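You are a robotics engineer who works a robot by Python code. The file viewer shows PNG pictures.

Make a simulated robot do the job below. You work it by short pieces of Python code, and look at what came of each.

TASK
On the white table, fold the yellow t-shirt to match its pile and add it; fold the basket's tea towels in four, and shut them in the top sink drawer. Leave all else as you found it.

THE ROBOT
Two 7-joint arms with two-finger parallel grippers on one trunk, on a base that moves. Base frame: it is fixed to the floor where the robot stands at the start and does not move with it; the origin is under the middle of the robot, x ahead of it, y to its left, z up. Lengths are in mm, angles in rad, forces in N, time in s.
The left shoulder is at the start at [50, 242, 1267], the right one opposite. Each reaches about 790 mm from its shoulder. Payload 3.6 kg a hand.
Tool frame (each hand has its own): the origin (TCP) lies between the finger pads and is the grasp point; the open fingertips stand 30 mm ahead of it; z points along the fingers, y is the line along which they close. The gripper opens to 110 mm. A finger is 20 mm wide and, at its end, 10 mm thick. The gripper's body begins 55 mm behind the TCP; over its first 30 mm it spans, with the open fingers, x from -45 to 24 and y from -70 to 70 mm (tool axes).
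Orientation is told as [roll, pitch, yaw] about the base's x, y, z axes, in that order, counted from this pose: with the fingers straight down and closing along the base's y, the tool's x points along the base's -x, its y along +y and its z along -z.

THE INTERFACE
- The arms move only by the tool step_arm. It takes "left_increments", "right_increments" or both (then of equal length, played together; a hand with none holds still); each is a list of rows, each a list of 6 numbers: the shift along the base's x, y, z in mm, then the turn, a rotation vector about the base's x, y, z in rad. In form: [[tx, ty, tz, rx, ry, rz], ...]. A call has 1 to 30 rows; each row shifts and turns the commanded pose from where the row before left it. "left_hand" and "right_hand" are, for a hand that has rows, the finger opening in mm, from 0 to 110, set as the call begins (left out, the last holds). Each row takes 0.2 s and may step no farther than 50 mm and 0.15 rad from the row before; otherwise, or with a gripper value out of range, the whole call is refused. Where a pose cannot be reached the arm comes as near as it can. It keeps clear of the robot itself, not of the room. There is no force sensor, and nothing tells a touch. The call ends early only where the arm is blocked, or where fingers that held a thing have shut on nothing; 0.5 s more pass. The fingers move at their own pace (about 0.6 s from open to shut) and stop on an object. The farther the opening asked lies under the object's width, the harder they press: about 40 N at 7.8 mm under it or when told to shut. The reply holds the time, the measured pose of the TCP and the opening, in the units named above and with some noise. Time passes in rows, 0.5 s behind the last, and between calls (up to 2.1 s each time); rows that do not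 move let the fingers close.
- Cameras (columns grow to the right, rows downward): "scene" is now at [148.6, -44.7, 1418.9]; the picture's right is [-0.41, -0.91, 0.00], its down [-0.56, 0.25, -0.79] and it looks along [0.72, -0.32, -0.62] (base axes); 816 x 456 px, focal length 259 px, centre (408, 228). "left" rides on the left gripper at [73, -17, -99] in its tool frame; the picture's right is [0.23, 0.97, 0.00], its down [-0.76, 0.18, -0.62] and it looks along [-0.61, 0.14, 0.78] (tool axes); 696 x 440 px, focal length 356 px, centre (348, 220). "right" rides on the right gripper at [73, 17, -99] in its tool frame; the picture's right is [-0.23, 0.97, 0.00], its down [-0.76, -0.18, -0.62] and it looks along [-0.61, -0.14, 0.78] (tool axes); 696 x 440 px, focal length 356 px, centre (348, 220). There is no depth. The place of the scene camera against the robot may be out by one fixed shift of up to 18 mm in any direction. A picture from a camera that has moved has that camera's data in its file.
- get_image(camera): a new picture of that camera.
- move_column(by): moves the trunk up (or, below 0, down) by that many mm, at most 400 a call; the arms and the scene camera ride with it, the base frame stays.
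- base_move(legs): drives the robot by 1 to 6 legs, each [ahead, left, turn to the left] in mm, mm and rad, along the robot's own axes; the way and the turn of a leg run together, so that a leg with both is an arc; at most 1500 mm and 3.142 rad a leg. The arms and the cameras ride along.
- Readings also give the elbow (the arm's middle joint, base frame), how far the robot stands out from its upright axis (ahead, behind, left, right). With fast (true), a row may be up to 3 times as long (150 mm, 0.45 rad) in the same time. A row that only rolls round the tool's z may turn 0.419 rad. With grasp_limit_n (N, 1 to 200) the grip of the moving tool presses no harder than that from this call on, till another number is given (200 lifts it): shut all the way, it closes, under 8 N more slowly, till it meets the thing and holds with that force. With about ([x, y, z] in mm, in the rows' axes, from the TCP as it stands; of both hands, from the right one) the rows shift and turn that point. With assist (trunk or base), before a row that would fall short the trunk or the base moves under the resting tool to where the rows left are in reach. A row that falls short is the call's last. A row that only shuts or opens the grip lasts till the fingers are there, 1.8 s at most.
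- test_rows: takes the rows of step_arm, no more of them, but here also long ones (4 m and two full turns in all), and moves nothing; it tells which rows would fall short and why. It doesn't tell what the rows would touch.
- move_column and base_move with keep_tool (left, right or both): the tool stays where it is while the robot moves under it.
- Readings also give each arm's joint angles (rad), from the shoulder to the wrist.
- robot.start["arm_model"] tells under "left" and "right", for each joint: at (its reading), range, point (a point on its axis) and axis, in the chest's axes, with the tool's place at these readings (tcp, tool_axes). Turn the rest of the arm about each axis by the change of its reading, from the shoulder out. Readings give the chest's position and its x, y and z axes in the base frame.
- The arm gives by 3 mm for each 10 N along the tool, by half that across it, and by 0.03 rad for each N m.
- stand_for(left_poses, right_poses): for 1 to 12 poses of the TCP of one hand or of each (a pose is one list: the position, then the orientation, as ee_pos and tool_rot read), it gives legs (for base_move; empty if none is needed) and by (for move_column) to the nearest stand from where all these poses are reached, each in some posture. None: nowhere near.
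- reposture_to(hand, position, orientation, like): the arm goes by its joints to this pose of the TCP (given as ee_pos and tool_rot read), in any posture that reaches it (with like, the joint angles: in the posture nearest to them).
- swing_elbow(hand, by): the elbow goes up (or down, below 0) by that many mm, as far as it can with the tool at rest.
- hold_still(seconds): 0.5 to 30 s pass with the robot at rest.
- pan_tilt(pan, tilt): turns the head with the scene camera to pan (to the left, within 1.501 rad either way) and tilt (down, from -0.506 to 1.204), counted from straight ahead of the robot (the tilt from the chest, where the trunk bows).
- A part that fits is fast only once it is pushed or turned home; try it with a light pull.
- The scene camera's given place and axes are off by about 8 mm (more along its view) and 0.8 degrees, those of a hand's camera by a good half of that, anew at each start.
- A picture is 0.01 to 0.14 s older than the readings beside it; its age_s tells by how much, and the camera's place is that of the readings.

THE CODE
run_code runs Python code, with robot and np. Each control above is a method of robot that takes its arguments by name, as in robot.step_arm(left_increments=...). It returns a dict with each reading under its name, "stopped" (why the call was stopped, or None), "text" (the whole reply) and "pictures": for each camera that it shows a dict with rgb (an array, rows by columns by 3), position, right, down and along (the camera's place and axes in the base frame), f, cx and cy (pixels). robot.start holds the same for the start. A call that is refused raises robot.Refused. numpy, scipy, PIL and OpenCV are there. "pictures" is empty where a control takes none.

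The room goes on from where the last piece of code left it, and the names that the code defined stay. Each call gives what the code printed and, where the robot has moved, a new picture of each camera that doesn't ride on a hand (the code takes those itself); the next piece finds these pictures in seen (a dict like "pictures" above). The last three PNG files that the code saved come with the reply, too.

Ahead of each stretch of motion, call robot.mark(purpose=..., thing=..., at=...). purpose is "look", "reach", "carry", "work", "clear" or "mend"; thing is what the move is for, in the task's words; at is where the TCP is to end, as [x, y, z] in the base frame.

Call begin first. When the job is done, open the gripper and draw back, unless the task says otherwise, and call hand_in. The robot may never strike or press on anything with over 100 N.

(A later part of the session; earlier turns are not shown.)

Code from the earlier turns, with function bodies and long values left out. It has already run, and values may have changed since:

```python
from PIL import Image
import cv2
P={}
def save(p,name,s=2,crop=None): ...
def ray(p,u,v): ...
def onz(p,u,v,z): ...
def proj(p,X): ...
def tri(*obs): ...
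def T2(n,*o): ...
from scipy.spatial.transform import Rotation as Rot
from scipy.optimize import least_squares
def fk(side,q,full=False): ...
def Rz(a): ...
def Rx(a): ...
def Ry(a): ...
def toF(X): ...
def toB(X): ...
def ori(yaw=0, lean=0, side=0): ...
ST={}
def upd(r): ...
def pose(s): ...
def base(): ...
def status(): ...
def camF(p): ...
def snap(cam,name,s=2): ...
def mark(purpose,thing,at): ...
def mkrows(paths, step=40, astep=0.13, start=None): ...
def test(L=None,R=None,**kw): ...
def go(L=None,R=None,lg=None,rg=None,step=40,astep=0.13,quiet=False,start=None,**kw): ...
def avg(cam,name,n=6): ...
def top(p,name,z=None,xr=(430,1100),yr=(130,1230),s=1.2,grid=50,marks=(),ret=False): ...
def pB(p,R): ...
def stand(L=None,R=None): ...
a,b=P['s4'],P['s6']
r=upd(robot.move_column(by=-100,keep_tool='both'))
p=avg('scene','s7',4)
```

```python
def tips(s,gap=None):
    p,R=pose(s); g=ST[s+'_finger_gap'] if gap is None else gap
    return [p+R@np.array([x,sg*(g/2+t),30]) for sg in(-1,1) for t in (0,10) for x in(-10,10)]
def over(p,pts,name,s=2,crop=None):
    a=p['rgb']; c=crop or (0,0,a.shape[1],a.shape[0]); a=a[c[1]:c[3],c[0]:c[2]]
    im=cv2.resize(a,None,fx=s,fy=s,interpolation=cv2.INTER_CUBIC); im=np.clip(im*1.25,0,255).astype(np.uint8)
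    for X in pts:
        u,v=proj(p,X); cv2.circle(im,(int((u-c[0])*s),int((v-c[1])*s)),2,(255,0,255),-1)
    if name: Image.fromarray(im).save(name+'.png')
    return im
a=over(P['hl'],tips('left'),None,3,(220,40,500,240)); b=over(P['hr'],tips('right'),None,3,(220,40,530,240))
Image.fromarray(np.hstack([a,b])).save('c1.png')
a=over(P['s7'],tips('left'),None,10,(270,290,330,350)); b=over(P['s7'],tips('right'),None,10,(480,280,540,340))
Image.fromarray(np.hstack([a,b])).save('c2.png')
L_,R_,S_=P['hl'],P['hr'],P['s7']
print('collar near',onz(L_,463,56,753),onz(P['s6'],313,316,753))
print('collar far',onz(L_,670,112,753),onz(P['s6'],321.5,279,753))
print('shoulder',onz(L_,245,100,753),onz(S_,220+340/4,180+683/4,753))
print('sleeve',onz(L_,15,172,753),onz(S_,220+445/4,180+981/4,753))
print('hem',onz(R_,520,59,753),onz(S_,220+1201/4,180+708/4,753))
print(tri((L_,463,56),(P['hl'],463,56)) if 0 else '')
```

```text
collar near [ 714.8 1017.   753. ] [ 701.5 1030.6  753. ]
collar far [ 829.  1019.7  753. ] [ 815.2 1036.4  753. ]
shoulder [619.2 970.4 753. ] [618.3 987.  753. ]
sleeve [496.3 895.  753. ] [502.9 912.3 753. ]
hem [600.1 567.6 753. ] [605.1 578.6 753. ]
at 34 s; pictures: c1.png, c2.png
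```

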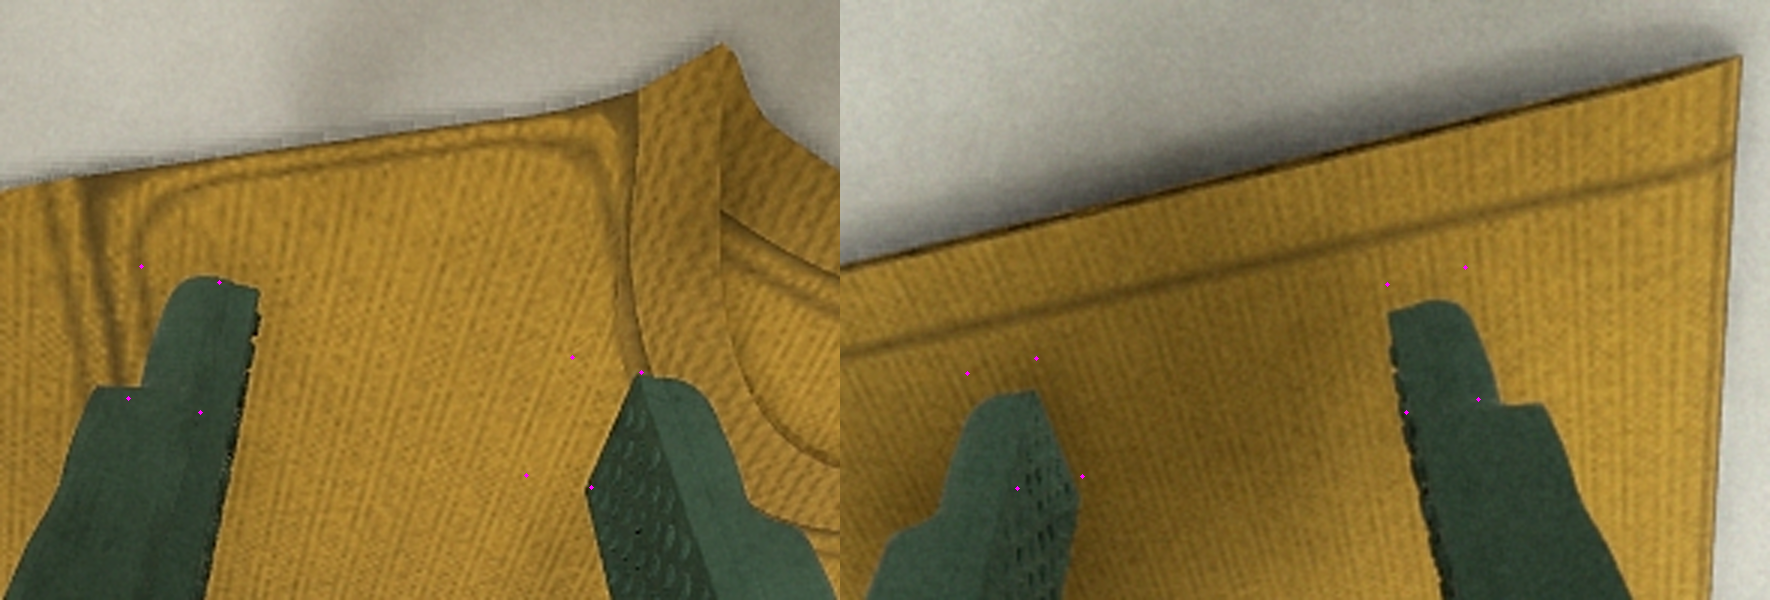

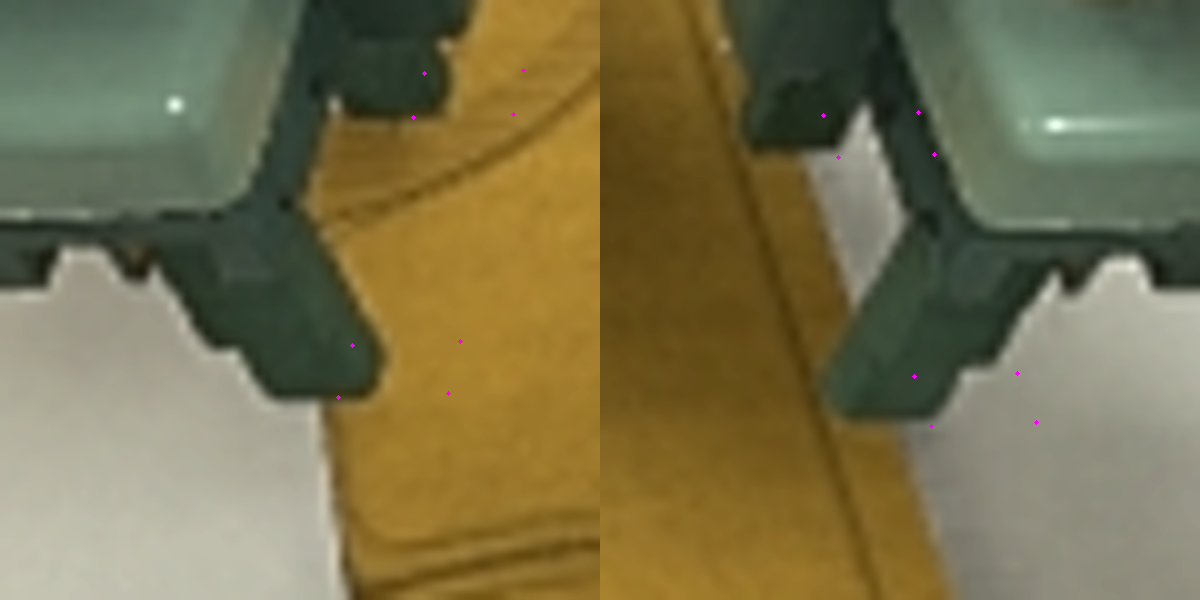

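```python
RAW={k:P[k] for k in('s6','s7','hl','hr','h_left','h_right')}
def corr(p,c):
    M=np.array([p['right'],p['down'],p['along']]).T
    q=dict(p); q['position']=p['position']+M@c[:3]; M2=M@Rot.from_rotvec(c[3:6]).as_matrix()
    q['right'],q['down'],q['along']=M2.T; return q
PL,PR=pose('left'),pose('right')
def tl(Pp,v): return Pp[0]+Pp[1]@np.array(v,float)
s7=lambda u,v:(220+u/4,180+v/4); s6=lambda X,Y:tuple(proj(RAW['s6'],[X,Y,750]))
t6=lambda i,j:s6(1100-j/1.4,1230-i/1.4)
feat={ 'coln':[('hl',463,56),('s6',*t6(275,552))],
 'colf':[('hl',670,112),('s6',*t6(270,399))],
 'shn':[('hl',246,100),('s6',*t6(335,668)),('s7',*s7(341,683))],
 'sln':[('hl',15,173),('s6',*t6(444,836)),('s7',*s7(445,981))],
 'hemn':[('hr',520.5,58.5),('s6',*t6(914,691)),('s7',*s7(1201,708))],
 'hemf':[('s6',*t6(901,225)),('s7',*s7(1037,216))],
 'slf':[('s6',*t6(551,177)),('s7',*s7(686,181))],
 'pitn':[('s6',*t6(541,703)),('s7',*s7(646,731))]}
fixed=[('hl',tl(PL,[10,-24,30]),306,136.7),('hl',tl(PL,[10,24,30]),433.3,164.7),('hl',tl(PL,[-10,24,30]),415.3,203.3),
('hr',tl(PR,[10,-24,30]),284.7,170.3),('hr',tl(PR,[-10,-24,30]),299.7,205),('hr',tl(PR,[10,24,30]),402.7,144.3),
('hl',tl(PL,[10,-55,30]),331/1.5,178/1.5),('hl',tl(PL,[10,55,30]),757/1.5,274/1.5),('hl',tl(PL,[-10,55,30]),724/1.5,326/1.5),
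('hr',tl(PR,[10,-55,30]),327/1.5,279/1.5),('hr',tl(PR,[-10,-55,30]),355/1.5,327/1.5),('hr',tl(PR,[10,55,30]),724/1.5,191/1.5),
('s7',tl(PL,[0,-33,29]),302,329.8),('s7',tl(PL,[0,24,30]),308.8,301.8),('s7',tl(PR,[0,33,29]),508.5,321.8),('s7',tl(PR,[0,-24,30]),499.5,295)]
names=list(feat); ci={'s6':0,'s7':0,'hl':1,'hr':2}
def res(x):
    C=x[:18].reshape(3,6); z=x[18]; cams={k:corr(RAW[k],C[ci[k]]) for k in ci}; r=[]
    for i,n in enumerate(names):
        X=np.r_[x[19+2*i:21+2*i],z]
        for k,u,v in feat[n]: r+=list((proj(cams[k],X)-[u,v])/(0.7 if k[0]=='s' else 3))
    for k,X,u,v in fixed: r+=list((proj(cams[k],X)-[u,v])/(1 if k[0]=='s' else 1.5))
    r+=list(C[0]/[15,15,15,.014,.014,.014])+list(C[1]/[4,4,7,.008,.008,.008])+list(C[2]/[4,4,7,.008,.008,.008])
    return np.array(r)
x0=np.r_[np.zeros(18),753,np.concatenate([onz(RAW[feat[n][0][0]],*feat[n][0][1:],753)[:2] for n in names])]
s=least_squares(res,x0,x_scale='jac'); C=s.x[:18].reshape(3,6); print(np.round(C,3).tolist(),'z',s.x[18],'cost',s.cost)
print({n:s.x[19+2*i:21+2*i] for i,n in enumerate(names)}); print(s.fun)
CAL={'scene':C[0],'left':C[1],'right':C[2]}
```

```text
[[9.984, -3.822, -5.173, -0.004, 0.011, 0.001], [-6.105, -3.402, 8.187, -0.002, -0.002, -0.006], [0.224, -3.495, -1.762, 0.0, -0.001, 0.003]] z 757.5363316879722 cost 18.02257107865392
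{'coln': array([ 703.4, 1015. ]), 'colf': array([ 809.7, 1017.5]), 'shn': array([617.3, 971.8]), 'sln': array([500.5, 898. ]), 'hemn': array([601., 562.]), 'hemf': array([932.7, 568.7]), 'slf': array([968.9, 817.7]), 'pitn': array([593.7, 825.4])}
[-0.5 -0.3  0.1 -0.7  0.1  0.2 -0.1  0.3  0.8 -0.1  0.6  1.5 -0.3 -0.5
 -0.1  0.7 -0.6 -0.5  0.1  0.4 -0.  -0.1 -0.6 -0.1  0.4  0.1 -0.3 -0.1
  0.3  0.1 -0.3 -0.7  0.3  0.6  1.2  0.1 -1.  -0.1  1.1  0.3 -1.  -0.4
 -0.9  1.2  0.9 -0.9  0.9  1.3 -0.7  0.2 -0.1 -0.3  0.6 -1.7 -0.2  0.9
 -0.7 -1.6 -0.   0.9 -0.1  0.1 -0.  -0.6  0.4  0.3  0.2 -0.6  0.1  0.4
  0.7 -0.3 -0.3 -0.3  0.8  0.1 -1.5 -0.9  1.2 -0.3 -0.3 -0.7  0.1 -0.9
 -0.3  0.  -0.1  0.4]
at 34 s; pictures: none, as the robot has not moved
```

```python
def snap(cam,name,s=2):
    r=robot.get_image(camera=cam); p=corr(camF(r['pictures'][cam]),CAL[cam]); P[name]=p
    if s: save(p,name,s)
    return p
def hh(name='hh',crop=None,s=1):
    ims=[]
    for c in('left','right'):
        p=snap(c,'h'+c[0],0); a=p['rgb']
        if crop: a=a[crop[1]:crop[3],crop[0]:crop[2]]
        ims.append(np.clip(cv2.resize(a,None,fx=s,fy=s,interpolation=cv2.INTER_CUBIC)*1.25,0,255).astype(np.uint8))
    Image.fromarray(np.hstack(ims)).save(name+'.png')
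oL,oR=ori(-1.545),ori(1.595)
go(L=[([670,970,795],oL),([670,970,782],oL,6)],R=[([680,577,795],oR),([680,577,782],oR,6)])
hh(crop=(180,20,540,300),s=2)
```

```text
left [669.8 969.  788.9] rpy [0.0, 0.0, -1.55] gap 47.9 elb [ 508.1 1207.3  961.9] q [1.09, 0.68, -1.14, 1.88, 1.75, -2.07, 0.21]
right [680.1 577.2 789.4] rpy [0.0, 0.0, 1.59] gap 47.9 elb [459.2 420.  883. ] q [0.72, 0.48, -0.56, 1.84, 2.76, 2.64, 1.14]
base [204.299, 791.705, -0.003] chest [ 278.   791.4 1122.8] bow 0.211 t 34.9 stopped None
at 35 s; pictures: scene, hh.png
```

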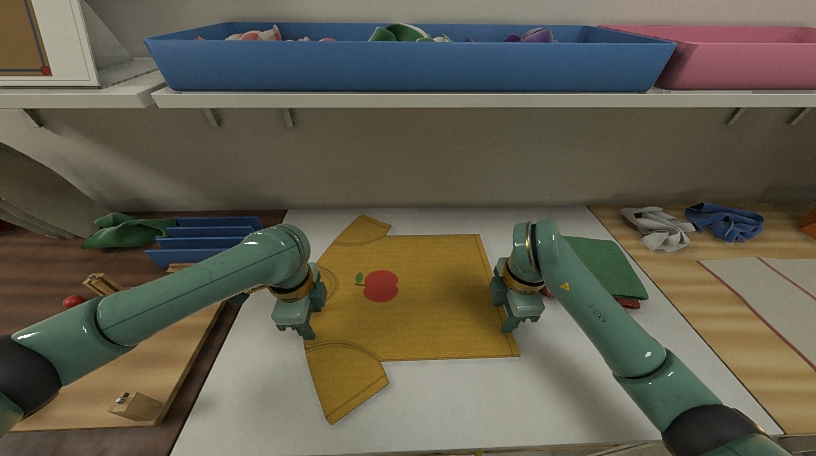

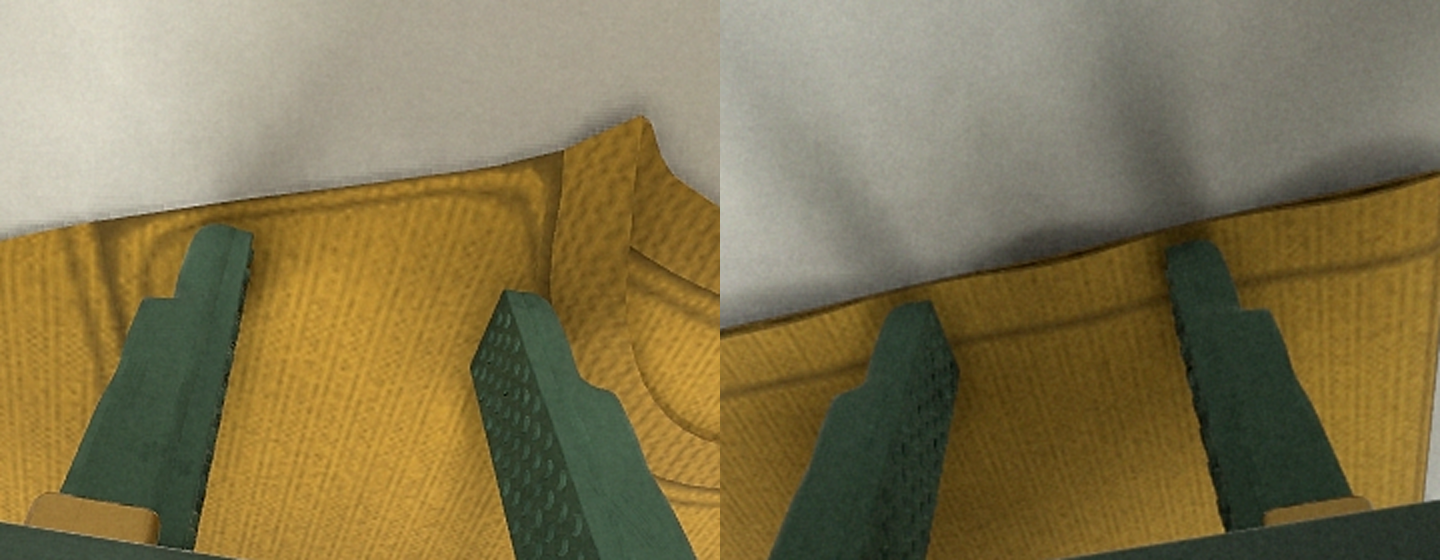

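```python
def rel(L=None,R=None,lg=None,rg=None,n=1,quiet=False,**kw):
    a={}
    for s,d,g in(('left',L,lg),('right',R,rg)):
        if d is not None:
            d=np.r_[d,np.zeros(6-len(d))]; a[s+'_increments']=[[float(x) for x in np.r_[toB(d[:3]),toB(d[3:])]/n]]*n
            if g is not None: a[s+'_hand']=g
    r=upd(robot.step_arm(**a,**kw))
    if not quiet: status()
    return r
rel([0,0,3],[0,0,3])
if pose('left')[0][2]<790.5:
    rel([0,0,0],[0,0,0],lg=0,rg=0,n=6,grasp_limit_n=30)
    hh(crop=(180,20,540,300),s=2)
```

```text
left [670. 969. 789.] rpy [0.0, 0.0, -1.55] gap 47.9 elb [ 508.3 1208.1  962.1] q [1.1, 0.68, -1.15, 1.88, 1.76, -2.07, 0.22]
right [680.  577.2 789.6] rpy [0.0, 0.0, 1.59] gap 47.9 elb [459.3 419.1 883. ] q [0.73, 0.48, -0.57, 1.85, 2.76, 2.65, 1.14]
base [204.299, 791.705, -0.003] chest [ 279.2  791.5 1121.8] bow 0.213 t 35.3 stopped None
left [669.7 968.8 789.1] rpy [0.01, 0.0, -1.55] gap 4.1 elb [ 508.3 1208.1  962.1] q [1.09, 0.68, -1.15, 1.89, 1.75, -2.07, 0.22]
right [680.  577.4 789.7] rpy [0.0, 0.0, 1.59] gap 3.2 elb [459.3 419.1 883. ] q [0.73, 0.48, -0.57, 1.85, 2.76, 2.65, 1.14]
base [204.299, 791.705, -0.003] chest [ 279.   791.4 1121.9] bow 0.213 t 38.1 stopped None
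at 38 s; pictures: scene, hh.png
```

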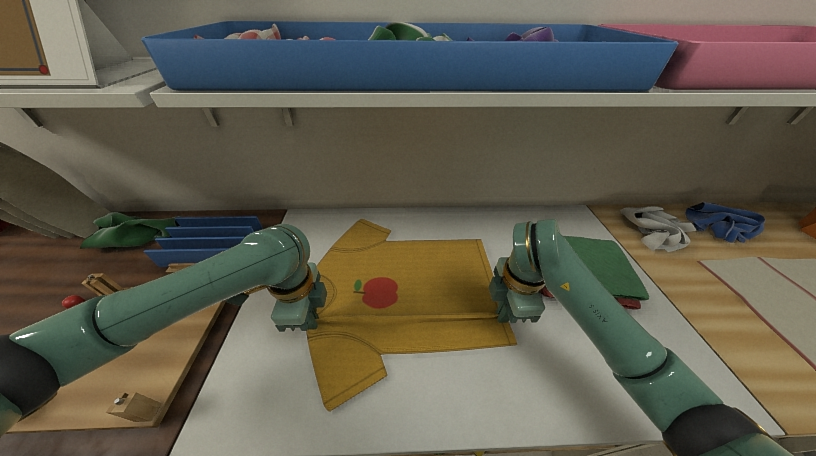

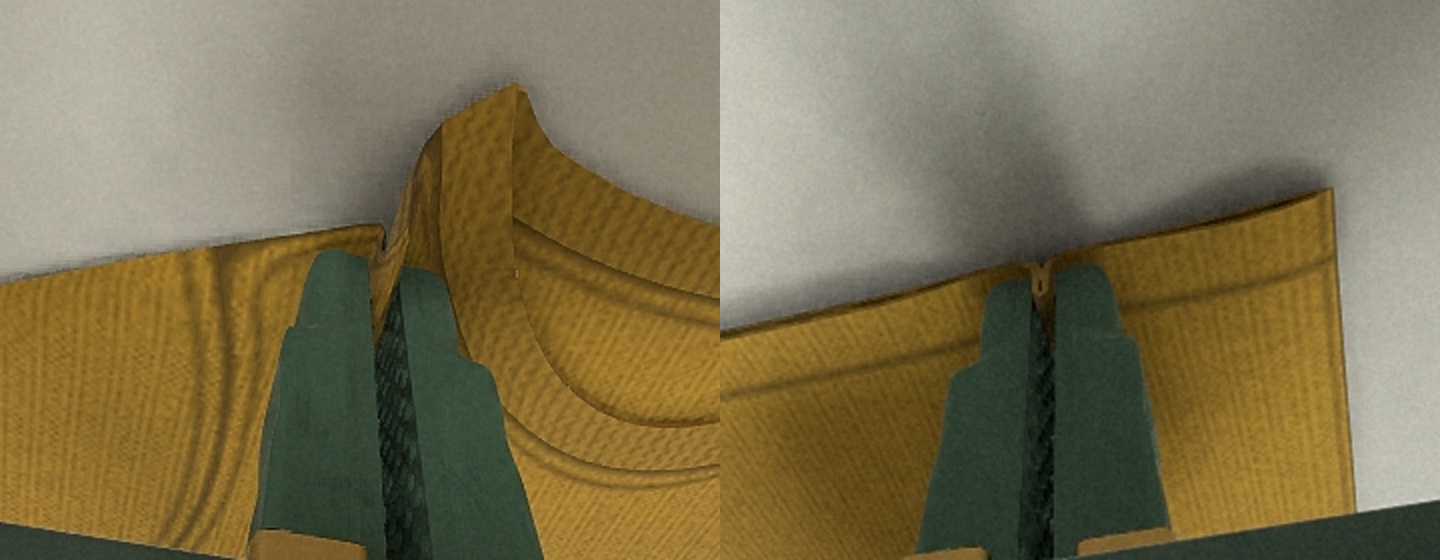

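```python
def W2(X,z,lean,yl=970,yr=577,dx=0): return ([X+dx,yl,z],ori(-np.pi/2,lean)),([X,yr,z],ori(np.pi/2,lean))
def both(path,**k):
    w=[W2(*p,**k) for p in path]; return dict(L=[a for a,b in w],R=[b for a,b in w])
for ln in (0.3,0.6,0.9,1.2):
  for X in (500,540):
    print(ln,X,test(**both([(640,880,0.2),(580,1020,ln*.8),(X,1130,ln),(600,1030,ln),(720,900,.4),(835,800,0)]))[:420],'\n')
```

```text
0.3 500 right hand would fall short: row 2, 3, 4, 5 (row 2: joint 5, 6 at its end (1 is at the shoulder); short by 116.0 mm and 0.017 rad; another posture of the arm reaches the last pose; with assist the robot looks for a place from which the rows are in reach) 

0.3 540 right hand would fall short: row 2, 3, 4, 5 (row 2: joint 5, 6 at its end (1 is at the shoulder); short by 116.0 mm and 0.017 rad; another posture of the arm reaches the last pose; with assist the robot looks for a place from which the rows are in reach) 

0.6 500 left hand would fall short: row 2, 3, 4 (row 2: joint 4 at its end (1 is at the shoulder); short by 54.0 mm and 0.105 rad; another posture of the arm reaches the last pose; with assist the robot looks for a place from which the rows are in reach)
right hand would fall short: row 2, 3, 4, 5 (row 2: joint 5, 6 at its end (1 is at the shoulder); short by 91.0 mm and 0.157 rad; another posture of the arm reaches the last 

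0.6 540 left hand would fall short: row 2, 3, 4 (row 2: joint 4 at its end (1 is at the shoulder); short by 54.0 mm and 0.105 rad; another posture of the arm reaches the last pose; with assist the robot looks for a place from which the rows are in reach)
right hand would fall short: row 2, 3, 4, 5 (row 2: joint 5, 6 at its end (1 is at the shoulder); short by 91.0 mm and 0.157 rad; another posture of the arm reaches the last 

0.9 500 left hand would fall short: row 2, 3, 4, 5 (row 2: joint 4 at its end (1 is at the shoulder); short by 83.0 mm and 0.279 rad; another posture of the arm reaches the last pose; with assist the robot looks for a place from which the rows are in reach)
right hand would fall short: row 2, 3, 4, 5 (row 2: joint 4, 6 at its end (1 is at the shoulder); short by 90.0 mm and 0.314 rad; another posture of the arm reaches the l 

0.9 540 left hand would fall short: row 2, 3, 4, 5 (row 2: joint 4 at its end (1 is at the shoulder); short by 83.0 mm and 0.279 rad; another posture of the arm reaches the last pose; with assist the robot looks for a place from which the rows are in reach)
right hand would fall short: row 2, 3, 4, 5 (row 2: joint 4, 6 at its end (1 is at the shoulder); short by 90.0 mm and 0.314 rad; another posture of the arm reaches the l 

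1.2 500 left hand would fall short: row 2, 3, 4, 5 (row 2: joint 4 at its end (1 is at the shoulder); short by 98.0 mm and 0.489 rad; another posture of the arm reaches the last pose; with assist the robot looks for a place from which the rows are in reach)
right hand would fall short: row 2, 3, 4, 5 (row 2: joint 4, 6 at its end (1 is at the shoulder); short by 102.0 mm and 0.506 rad; another posture of the arm reaches the  

1.2 540 left hand would fall short: row 2, 3, 4, 5 (row 2: joint 4 at its end (1 is at the shoulder); short by 98.0 mm and 0.489 rad; another posture of the arm reaches the last pose; with assist the robot looks for a place from which the rows are in reach)
right hand would fall short: row 2, 3, 4, 5 (row 2: joint 4, 6 at its end (1 is at the shoulder); short by 102.0 mm and 0.506 rad; another posture of the arm reaches the
at 38 s; pictures: scene
```

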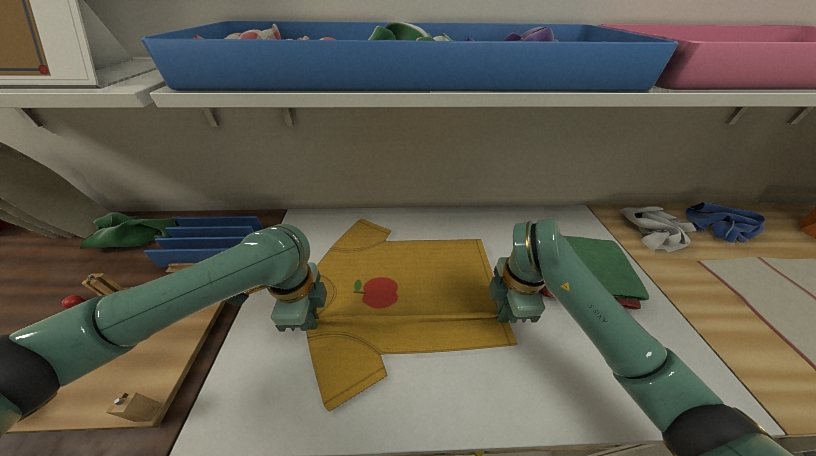

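```python
CMD={}
def cur(s):
    p,R=pose(s)
    if s in CMD and np.linalg.norm(CMD[s][0]-p)<14 and Rot.from_matrix(CMD[s][1]@R.T).magnitude()<0.08: return CMD[s]
    return p,R
def mkrows(paths,step=40,astep=0.13,start=None):
    cu={s:cur(s) for s in paths}; rows={s:[] for s in paths}
    n=len(next(iter(paths.values())))
    for i in range(n):
        seg={};k=1
        for s in paths:
            w=paths[s][i]; p0,Ra=cu[s]; p1=p0 if w[0] is None else np.array(w[0],float); Rb=Ra if w[1] is None else w[1]
            st=w[2] if len(w)>2 and step<1e3 else step
            rv=Rot.from_matrix(Rb@Ra.T).as_rotvec(); seg[s]=(p1-p0,rv); cu[s]=(p1,Rb)
            k=max(k,int(np.ceil(np.linalg.norm(p1-p0)/st-1e-6)),int(np.ceil(np.linalg.norm(rv)/astep-1e-6)))
        for s in paths:
            d,rv=seg[s]; rows[s]+=[[float(x) for x in np.r_[toB(d),toB(rv)]/k]]*k
    mkrows.end=cu
    return rows
def go(L=None,R=None,lg=None,rg=None,step=40,astep=0.13,quiet=False,check=True,**kw):
    paths={s:w for s,w in(('left',L),('right',R)) if w}
    if check:
        t=test(L,R)
        if 'every row is in reach' not in t: raise RuntimeError(t)
    rows=mkrows(paths,step,astep); end=mkrows.end; n=len(next(iter(rows.values())))
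    nc=int(np.ceil(n/30)); sz=int(np.ceil(n/nc))
    for i in range(0,n,sz):
        a={s+'_increments':rows[s][i:i+sz] for s in rows}
        if lg is not None and i==0: a['left_hand']=lg
        if rg is not None and i==0: a['right_hand']=rg
        r=upd(robot.step_arm(**a,**kw))
        if r['stopped']: print('STOPPED',r['stopped']); break
    for s in paths:
        if r['stopped']: CMD.pop(s,None)
        else: CMD[s]=end[s]
    if not quiet: status()
    if r['stopped']: raise RuntimeError('stopped: '+str(r['stopped']))
    return r
def grip(lg=None,rg=None,n=5,quiet=False,**kw):
    return rel([0,0,0] if lg is not None else None,[0,0,0] if rg is not None else None,lg=lg,rg=rg,n=n,quiet=quiet,**kw)
def col(by,quiet=False,**kw):
    r=upd(robot.move_column(by=by,**kw)); CMD.clear()
    if r['stopped'] or not quiet: status(); print(r['trunk travel left (down, up)'])
    return r
def drive(*legs,quiet=False,**kw):
    r=upd(robot.base_move(legs=[[float(x) for x in l] for l in legs],**kw)); CMD.clear()
    if r['stopped'] or not quiet: status()
    return r
def head(pan,tilt): return upd(robot.pan_tilt(pan=pan,tilt=tilt))
CMD['left']=(np.array([670,970,785.]),oL); CMD['right']=(np.array([680,577,785.]),oR)
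mark('work','yellow t-shirt',[490,970,1135])
go(**both([(650,850,0)]),step=25)
col(285)
print(test(**both([(490,1140,0),(660,975,0),(715,920,0)])))
hh(crop=(100,0,600,340),s=1.5)
```

```text
left [649.9 969.6 850.5] rpy [-0.0, 0.0, -1.57] gap 4.1 elb [ 519.3 1224.4 1003.1] q [1.25, 0.75, -1.19, 2.04, 1.98, -2.16, 0.37]
right [650.4 577.3 850.4] rpy [0.01, -0.0, 1.57] gap 3.1 elb [474.2 382.6 919. ] q [0.85, 0.62, -0.65, 2.05, 2.81, 2.88, 1.18]
base [204.299, 791.705, -0.003] chest [ 280.7  791.4 1121.7] bow 0.214 t 39.2 stopped None
left [ 649.9  969.6 1134.1] rpy [0.0, 0.0, -1.57] gap 4.1 elb [ 485.2 1206.5 1342. ] q [1.33, 0.68, -1.48, 1.75, 1.95, -1.86, 0.08]
right [ 650.   576.6 1134.2] rpy [0.0, 0.0, 1.57] gap 3.2 elb [ 434.9  421.6 1207. ] q [0.74, 0.47, -0.6, 1.76, 2.68, 2.85, 0.99]
base [204.299, 791.705, -0.003] chest [ 212.2  791.5 1407. ] bow 0.022 t 43.4 stopped None
[-520.0, 243.0]
right hand would fall short: row 1 (row 1: joint 5, 6 at its end (1 is at the shoulder); short by 51.0 mm and 0.0 rad; another posture of the arm reaches the last pose; with assist the robot looks for a place from which the rows are in reach)
at 44 s; pictures: scene, hh.png
```

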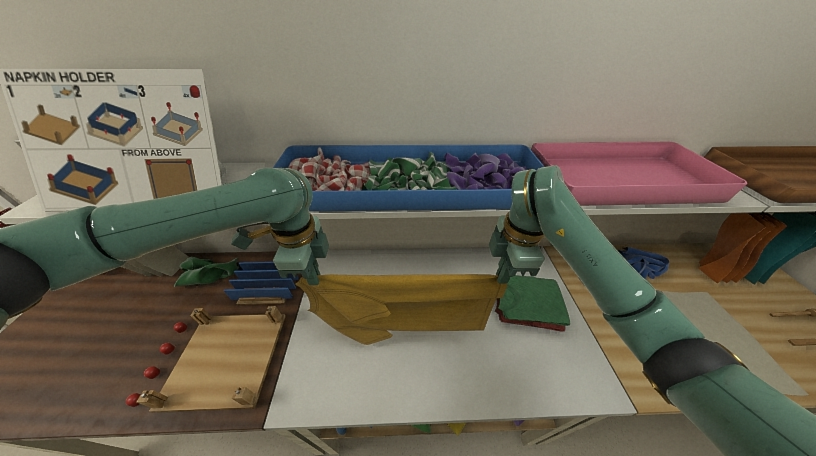

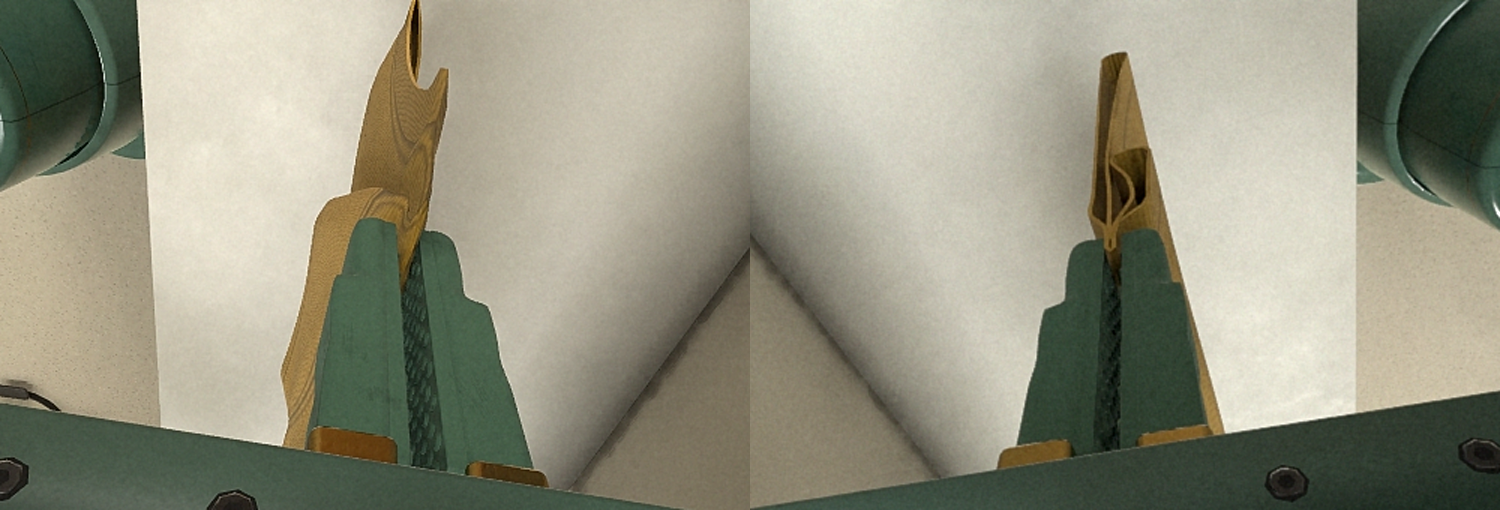

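```python
p=avg('scene','b0',6); save(p,'b0',6,(265,135,555,215))
upd(robot.swing_elbow(hand='right',by=130)); status()
print(test(**both([(490,1140,0),(660,975,0),(715,920,0)])))
go(**both([(490,1135,0)]),step=25)
p=avg('scene','s8',2)
hh(crop=(100,0,600,340),s=1.5)
```

```text
left [ 649.9  969.8 1134.8] rpy [0.0, 0.0, -1.57] gap 4.1 elb [ 484.1 1207.6 1342. ] q [1.33, 0.68, -1.48, 1.75, 1.95, -1.86, 0.08]
right [ 650.1  576.7 1135.3] rpy [-0.0, 0.0, 1.57] gap 3.2 elb [ 436.3  417.8 1211.1] q [0.75, 0.49, -0.62, 1.76, 2.75, 2.81, 1.05]
base [204.299, 791.705, -0.003] chest [ 212.   791.4 1407. ] bow 0.022 t 44.6 stopped None
right hand would fall short: row 1 (row 1: joint 5, 6 at its end (1 is at the shoulder); short by 50.0 mm and 0.0 rad; another posture of the arm reaches the last pose; with assist the robot looks for a place from which the rows are in reach)
Traceback (most recent call last):
  File "code23", line 4, in <module>
    go(**both([(490,1135,0)]),step=25)
    ~~^^^^^^^^^^^^^^^^^^^^^^^^^^^^^^^^
  File "code22", line 24, in go
    if 'every row is in reach' not in t: raise RuntimeError(t)
                                         ^^^^^^^^^^^^^^^^^^^^^
RuntimeError: right hand would fall short: row 1 (row 1: joint 5, 6 at its end (1 is at the shoulder); short by 20.0 mm and 0.0 rad; another posture of the arm reaches the last pose; with assist the robot looks for a place from which the rows are in reach)
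at 46 s; pictures: scene, b0.png
```

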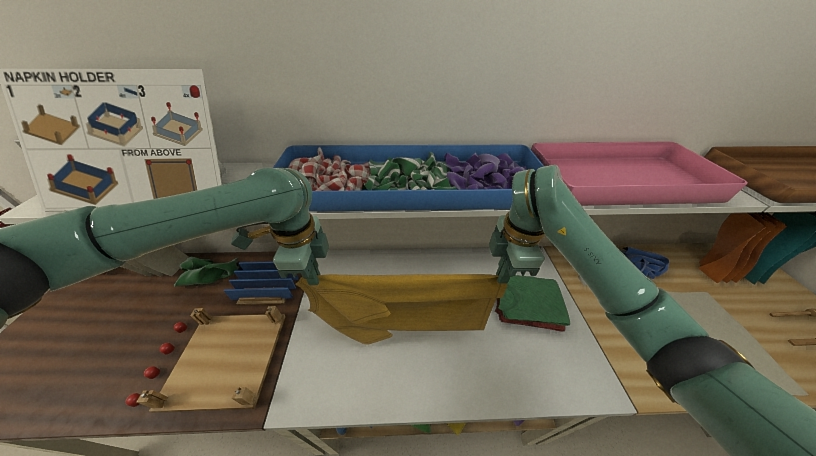

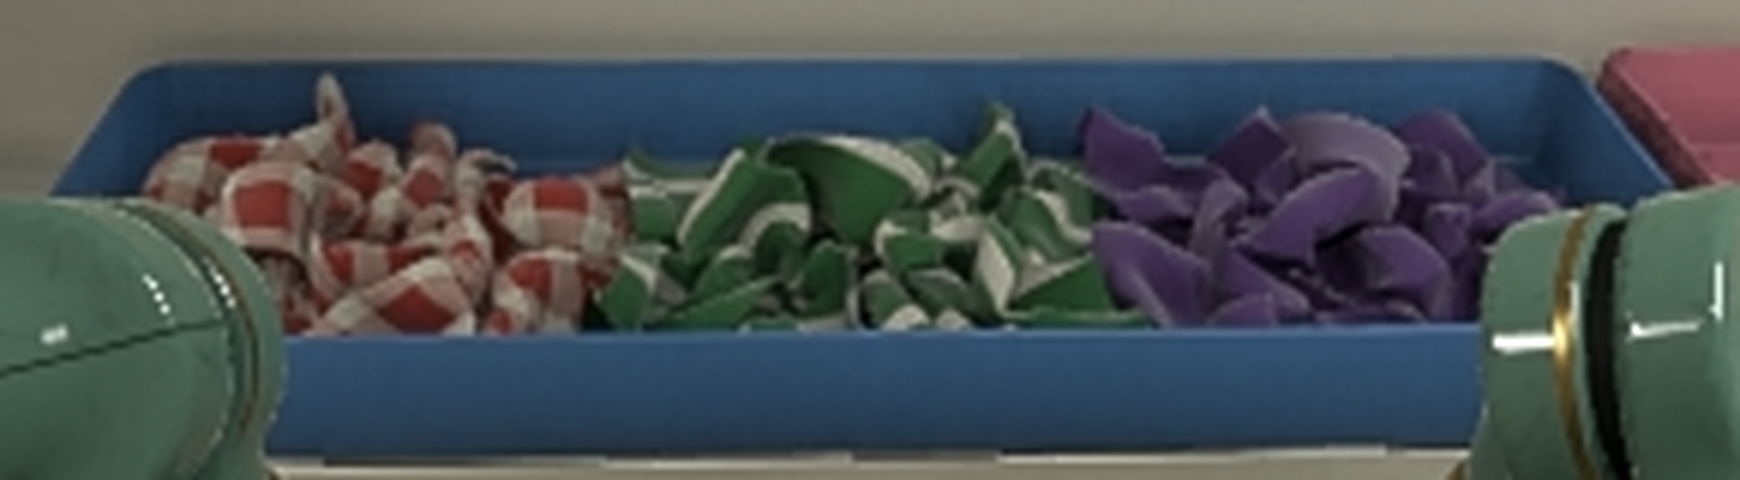

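```python
for ln in (0.1,0.2,0.3):
  for X in (490,505):
    print(ln,X,test(**both([(X,1133,ln),(560,1075,ln),(660,975,0.1),(715,920,0.1)]))[:130])
print(onz(P['b0'],367,344,775), tri((P['b0'],367,344),(P['hl'],100+415/1.5,0)))
```

```text
0.1 490 every row is in reach
0.1 505 every row is in reach
0.2 490 every row is in reach
0.2 505 every row is in reach
0.3 490 left hand would fall short: row 1 (row 1: joint 4 at its end (1 is at the shoulder); short by 11.0 mm and 0.017 rad; another postu
0.3 505 right hand would fall short: row 1 (row 1: joint 4 at its end (1 is at the shoulder); short by 3.0 mm and 0.0 rad; another posture
[654.6 893.6 775. ] (array([706. , 946.2, 598.1]), [array([-8.2,  6.5]), array([ 8.1, 24.1])])
at 46 s; pictures: scene
```

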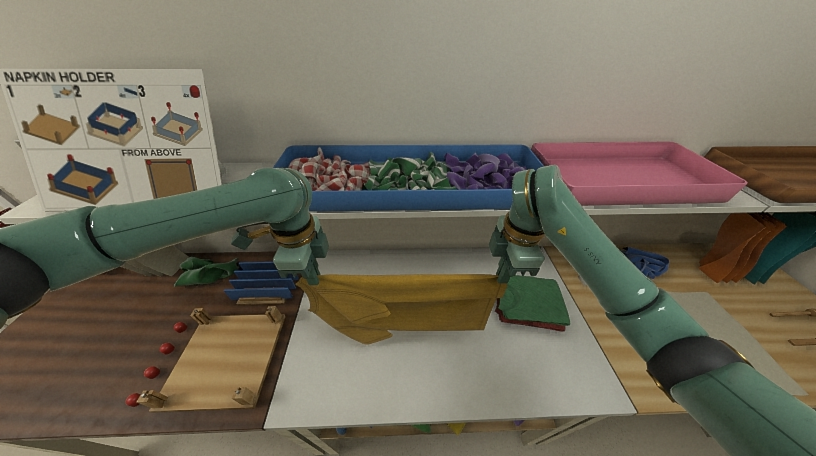

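```python
mark('work','yellow t-shirt',[830,970,795])
go(**both([(478,1133,0.12)]),step=25,quiet=True)
go(**both([(500,1108,0.12),(560,1052,0.1),(705,912,0.1)]),step=18)
p=avg('scene','s8',2); top(p,'t1',z=760,xr=(430,950),yr=(480,1150),s=1.6)
```

```text
left [705.1 969.6 911.9] rpy [0.1, 0.01, -1.57] gap 4.1 elb [ 477.3 1120.4 1233.1] q [0.97, 0.38, -1.51, 1.03, 1.41, -1.26, -0.46]
right [705.  577.1 911.9] rpy [-0.09, -0.0, 1.57] gap 3.1 elb [ 400.2  572.8 1144.9] q [0.5, -0.08, 0.04, 1.04, 2.53, 1.71, 1.06]
base [204.299, 791.705, -0.003] chest [ 212.1  791.3 1407.3] bow 0.022 t 53.9 stopped None
at 54 s; pictures: scene, t1.png
```

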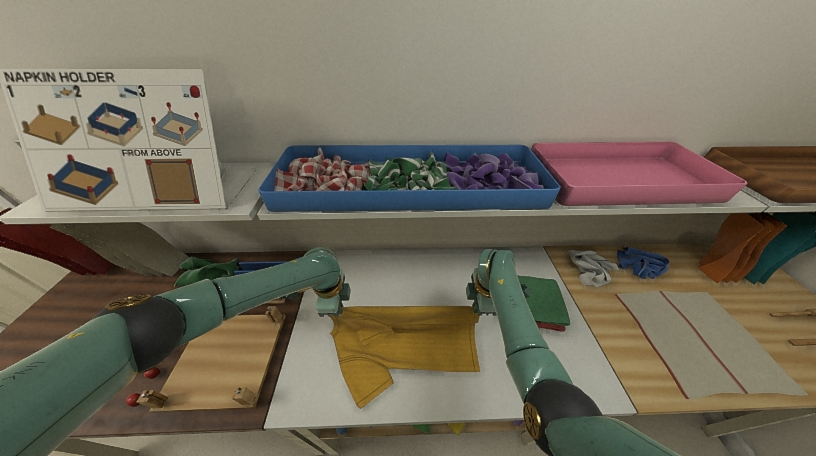

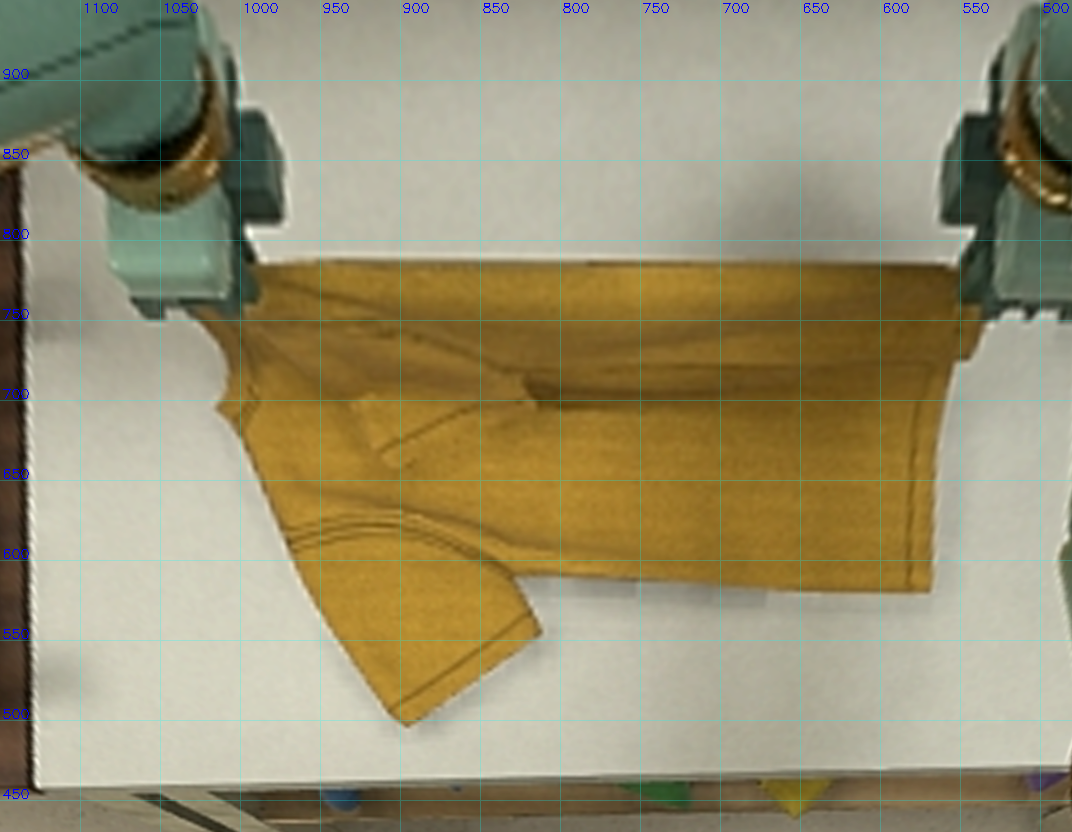

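```python
col(-280,keep_tool='both')
go(**both([(770,850,0.05),(812,810,0),(824,796,0)],dx=3),step=15)
p=avg('scene','s8',2); top(p,'t1',z=760,xr=(430,950),yr=(480,1150),s=1.6); hh(crop=(100,0,600,340),s=1.5)
```

```text
left [705.8 970.4 912.7] rpy [0.1, -0.0, -1.57] gap 4.1 elb [ 544.6 1222.4 1087.9] q [1.62, 0.74, -1.44, 1.91, 2.01, -1.94, 0.22]
right [704.2 577.  913.2] rpy [-0.1, -0.0, 1.57] gap 3.1 elb [512.5 391.1 963.2] q [1.05, 0.59, -0.68, 1.93, 2.84, 2.87, 1.15]
base [204.299, 791.705, -0.003] chest [ 277.9  791.5 1127.9] bow 0.207 t 59.0 stopped None
[-240.0, 523.0]
left [826.4 969.5 795. ] rpy [0.0, 0.01, -1.57] gap 4.1 elb [ 582.  1120.7 1026. ] q [1.43, 0.38, -1.37, 1.04, 1.8, -1.76, -0.37]
right [824.1 577.2 795.4] rpy [-0.0, -0.0, 1.57] gap 3.2 elb [542.2 534.1 930.9] q [1.02, 0.07, -0.23, 1.07, 2.48, 2.37, 0.86]
base [204.299, 791.705, -0.003] chest [ 278.1  791.5 1127.4] bow 0.208 t 62.5 stopped None
at 63 s; pictures: scene, t1.png, hh.png
```

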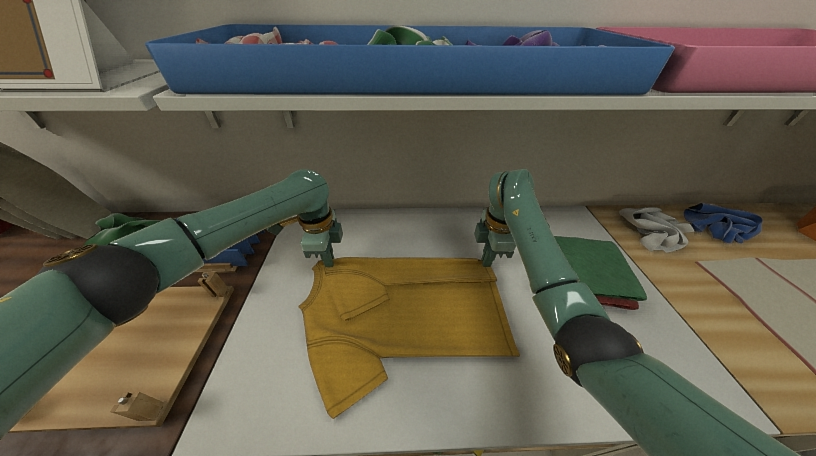

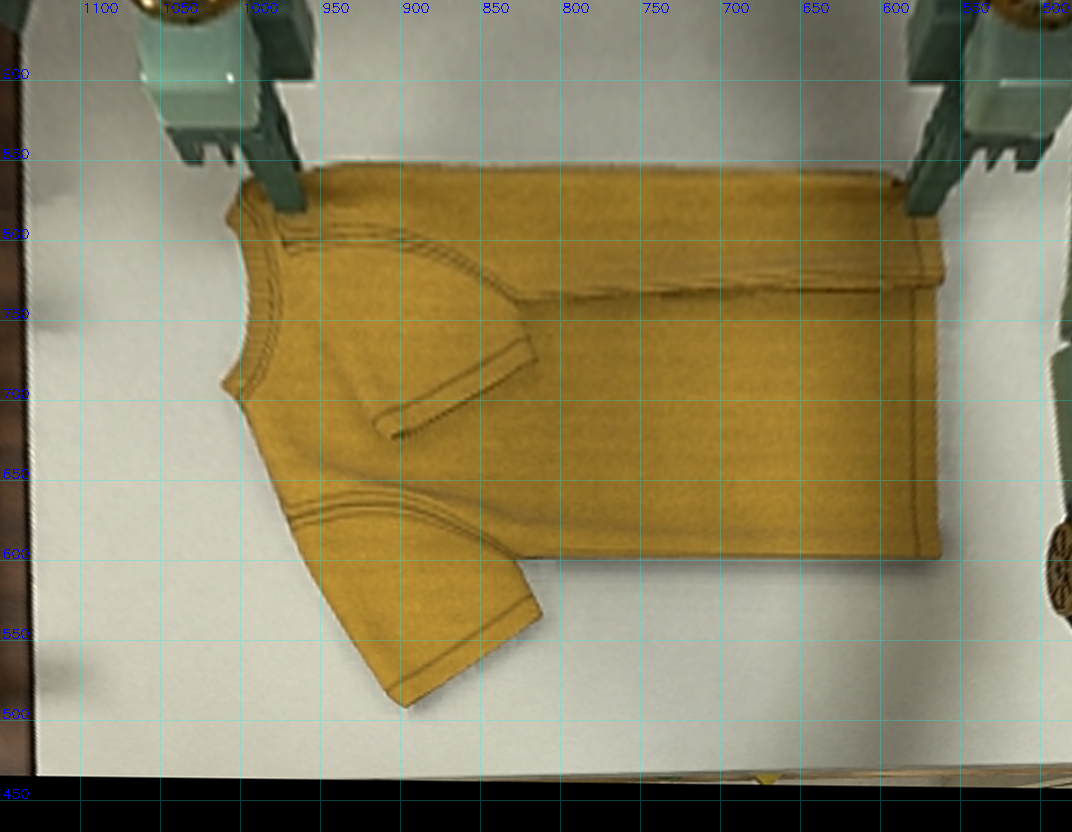

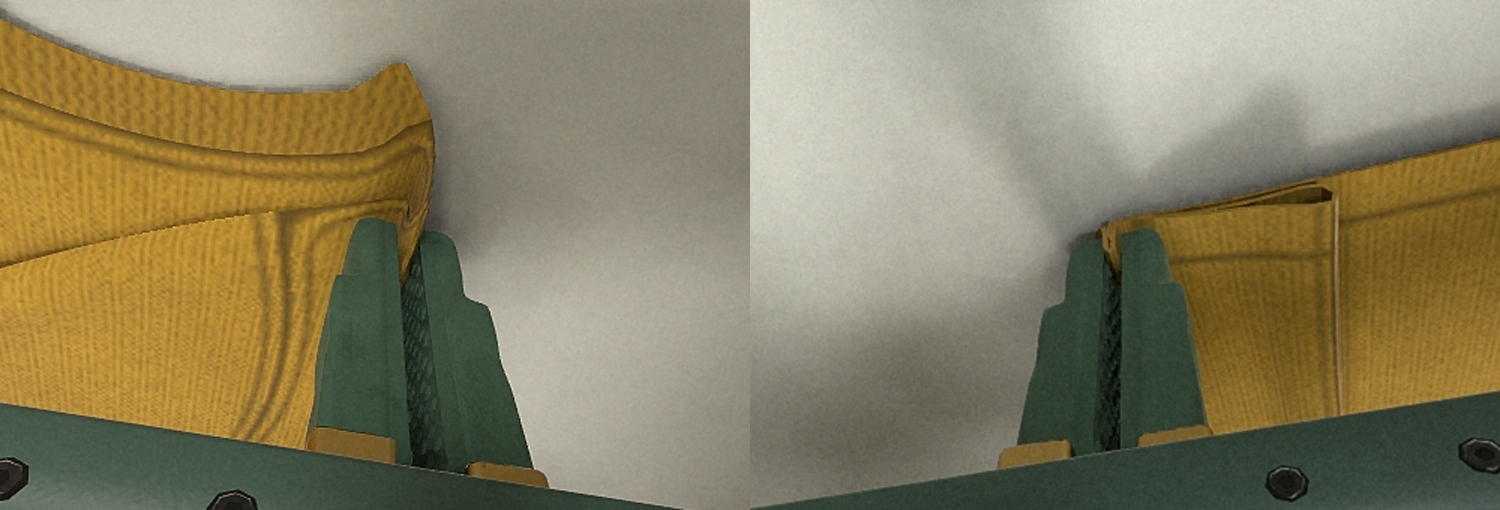

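```python
mark('clear','yellow t-shirt',[835,970,840])
grip(40,40,n=3,quiet=True)
go(**both([(836,803,0),(836,845,0)]),step=20,quiet=True)
mark('reach','yellow t-shirt',[531,878,830])
go(L=[([700,930,865],oL),([531,878,830],ori(-np.pi/2))],R=[([740,577,860],oR),([610,577,830],ori(np.pi/2))])
p=avg('scene','s8',2); top(p,'t1',z=762,xr=(430,950),yr=(480,1150),s=1.6); hh(crop=(100,0,600,340),s=1.5)
```

```text
left [529.9 877.4 828.5] rpy [0.0, 0.01, -1.57] gap 40.0 elb [ 570.5 1161.6 1037. ] q [1.48, 0.52, -1.7, 2.3, 1.8, -1.88, 0.84]
right [609.8 577.  828.9] rpy [0.0, -0.0, 1.57] gap 40.1 elb [435.7 380.3 899.1] q [0.67, 0.62, -0.6, 2.17, 2.72, 2.88, 1.18]
base [204.299, 791.705, -0.003] chest [ 278.3  791.2 1127.2] bow 0.208 t 67.1 stopped None
at 67 s; pictures: scene, t1.png, hh.png
```

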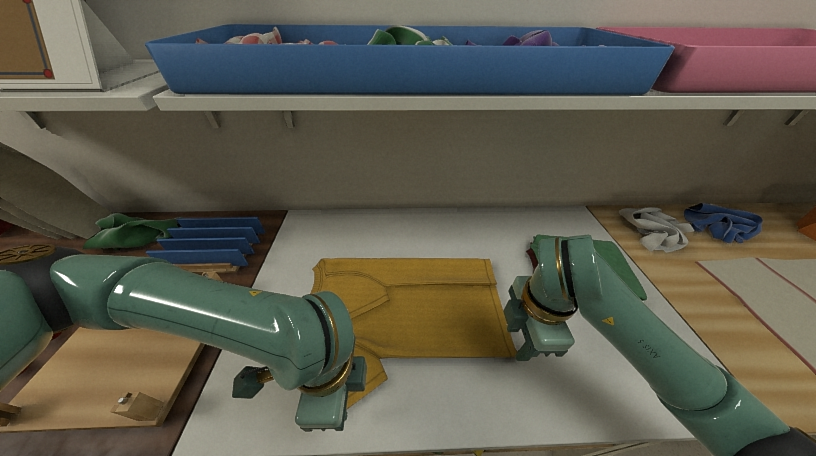

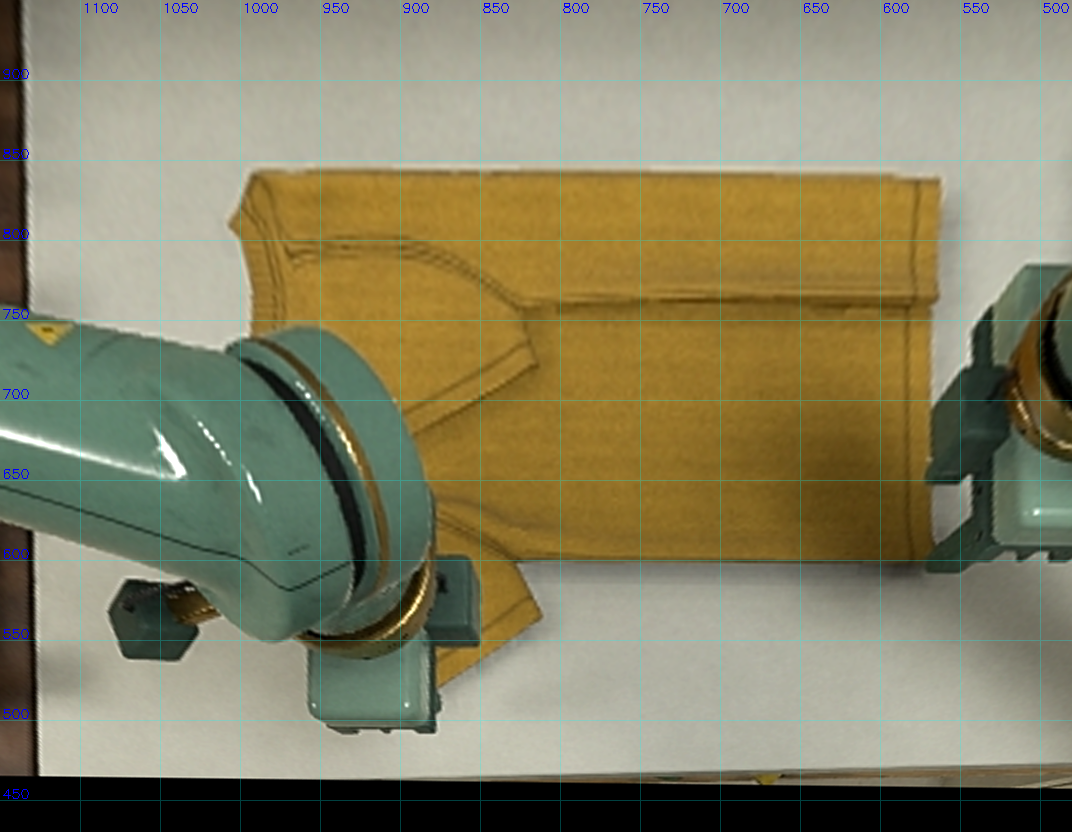

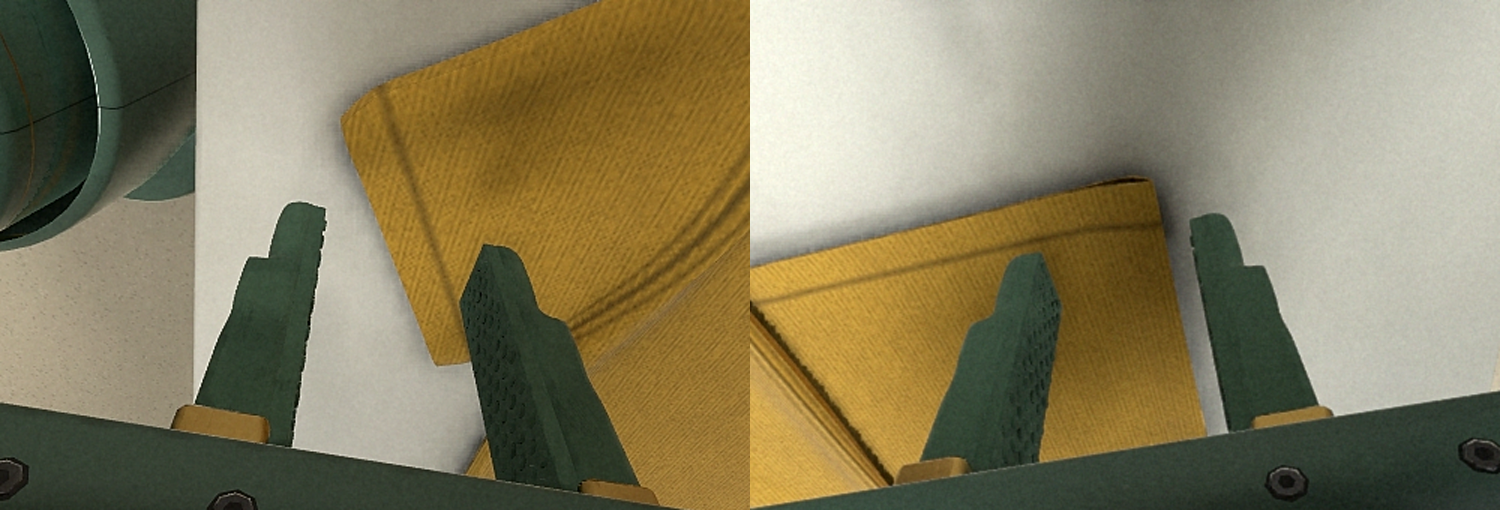

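```python
print(onz(P['hl'],100+342/1.5,120/1.5,762),onz(P['hl'],100+437/1.5,365/1.5,762),onz(P['hr'],100+405/1.5,180/1.5,762))
oL,oR=ori(-np.pi/2),ori(np.pi/2)
go(L=[([531,880,797],oL),([531,880,785],oL,6)],R=[([610,581,797],oR),([610,581,785],oR,6)])
grip(0,0,n=4,grasp_limit_n=30)
p=avg('scene','s8',2); top(p,'t1',z=762,xr=(430,950),yr=(480,1150),s=1.6); hh(crop=(100,0,600,340),s=1.5)
```

```text
[510.  897.7 762. ] [565.3 814.1 762. ] [597.1 570.  762. ]
left [530.1 879.3 788.4] rpy [0.01, 0.01, -1.57] gap 40.1 elb [ 555.1 1165.3 1003.9] q [1.35, 0.53, -1.71, 2.24, 1.65, -1.87, 0.78]
right [609.8 581.2 789.4] rpy [-0.0, 0.0, 1.57] gap 40.1 elb [410.3 399.9 873.1] q [0.55, 0.55, -0.55, 2.11, 2.69, 2.72, 1.21]
base [204.299, 791.705, -0.003] chest [ 276.3  791.4 1128. ] bow 0.206 t 67.9 stopped None
left [531.  878.7 788.9] rpy [0.01, 0.01, -1.58] gap 2.6 elb [ 556.  1164.1 1004. ] q [1.36, 0.53, -1.71, 2.24, 1.65, -1.87, 0.77]
right [610.5 581.4 789.6] rpy [-0.01, 0.0, 1.57] gap 3.2 elb [411.1 400.8 873.1] q [0.55, 0.55, -0.55, 2.12, 2.68, 2.73, 1.21]
base [204.299, 791.705, -0.003] chest [ 276.7  791.3 1127.5] bow 0.207 t 70.4 stopped None
at 70 s; pictures: scene, t1.png, hh.png
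```

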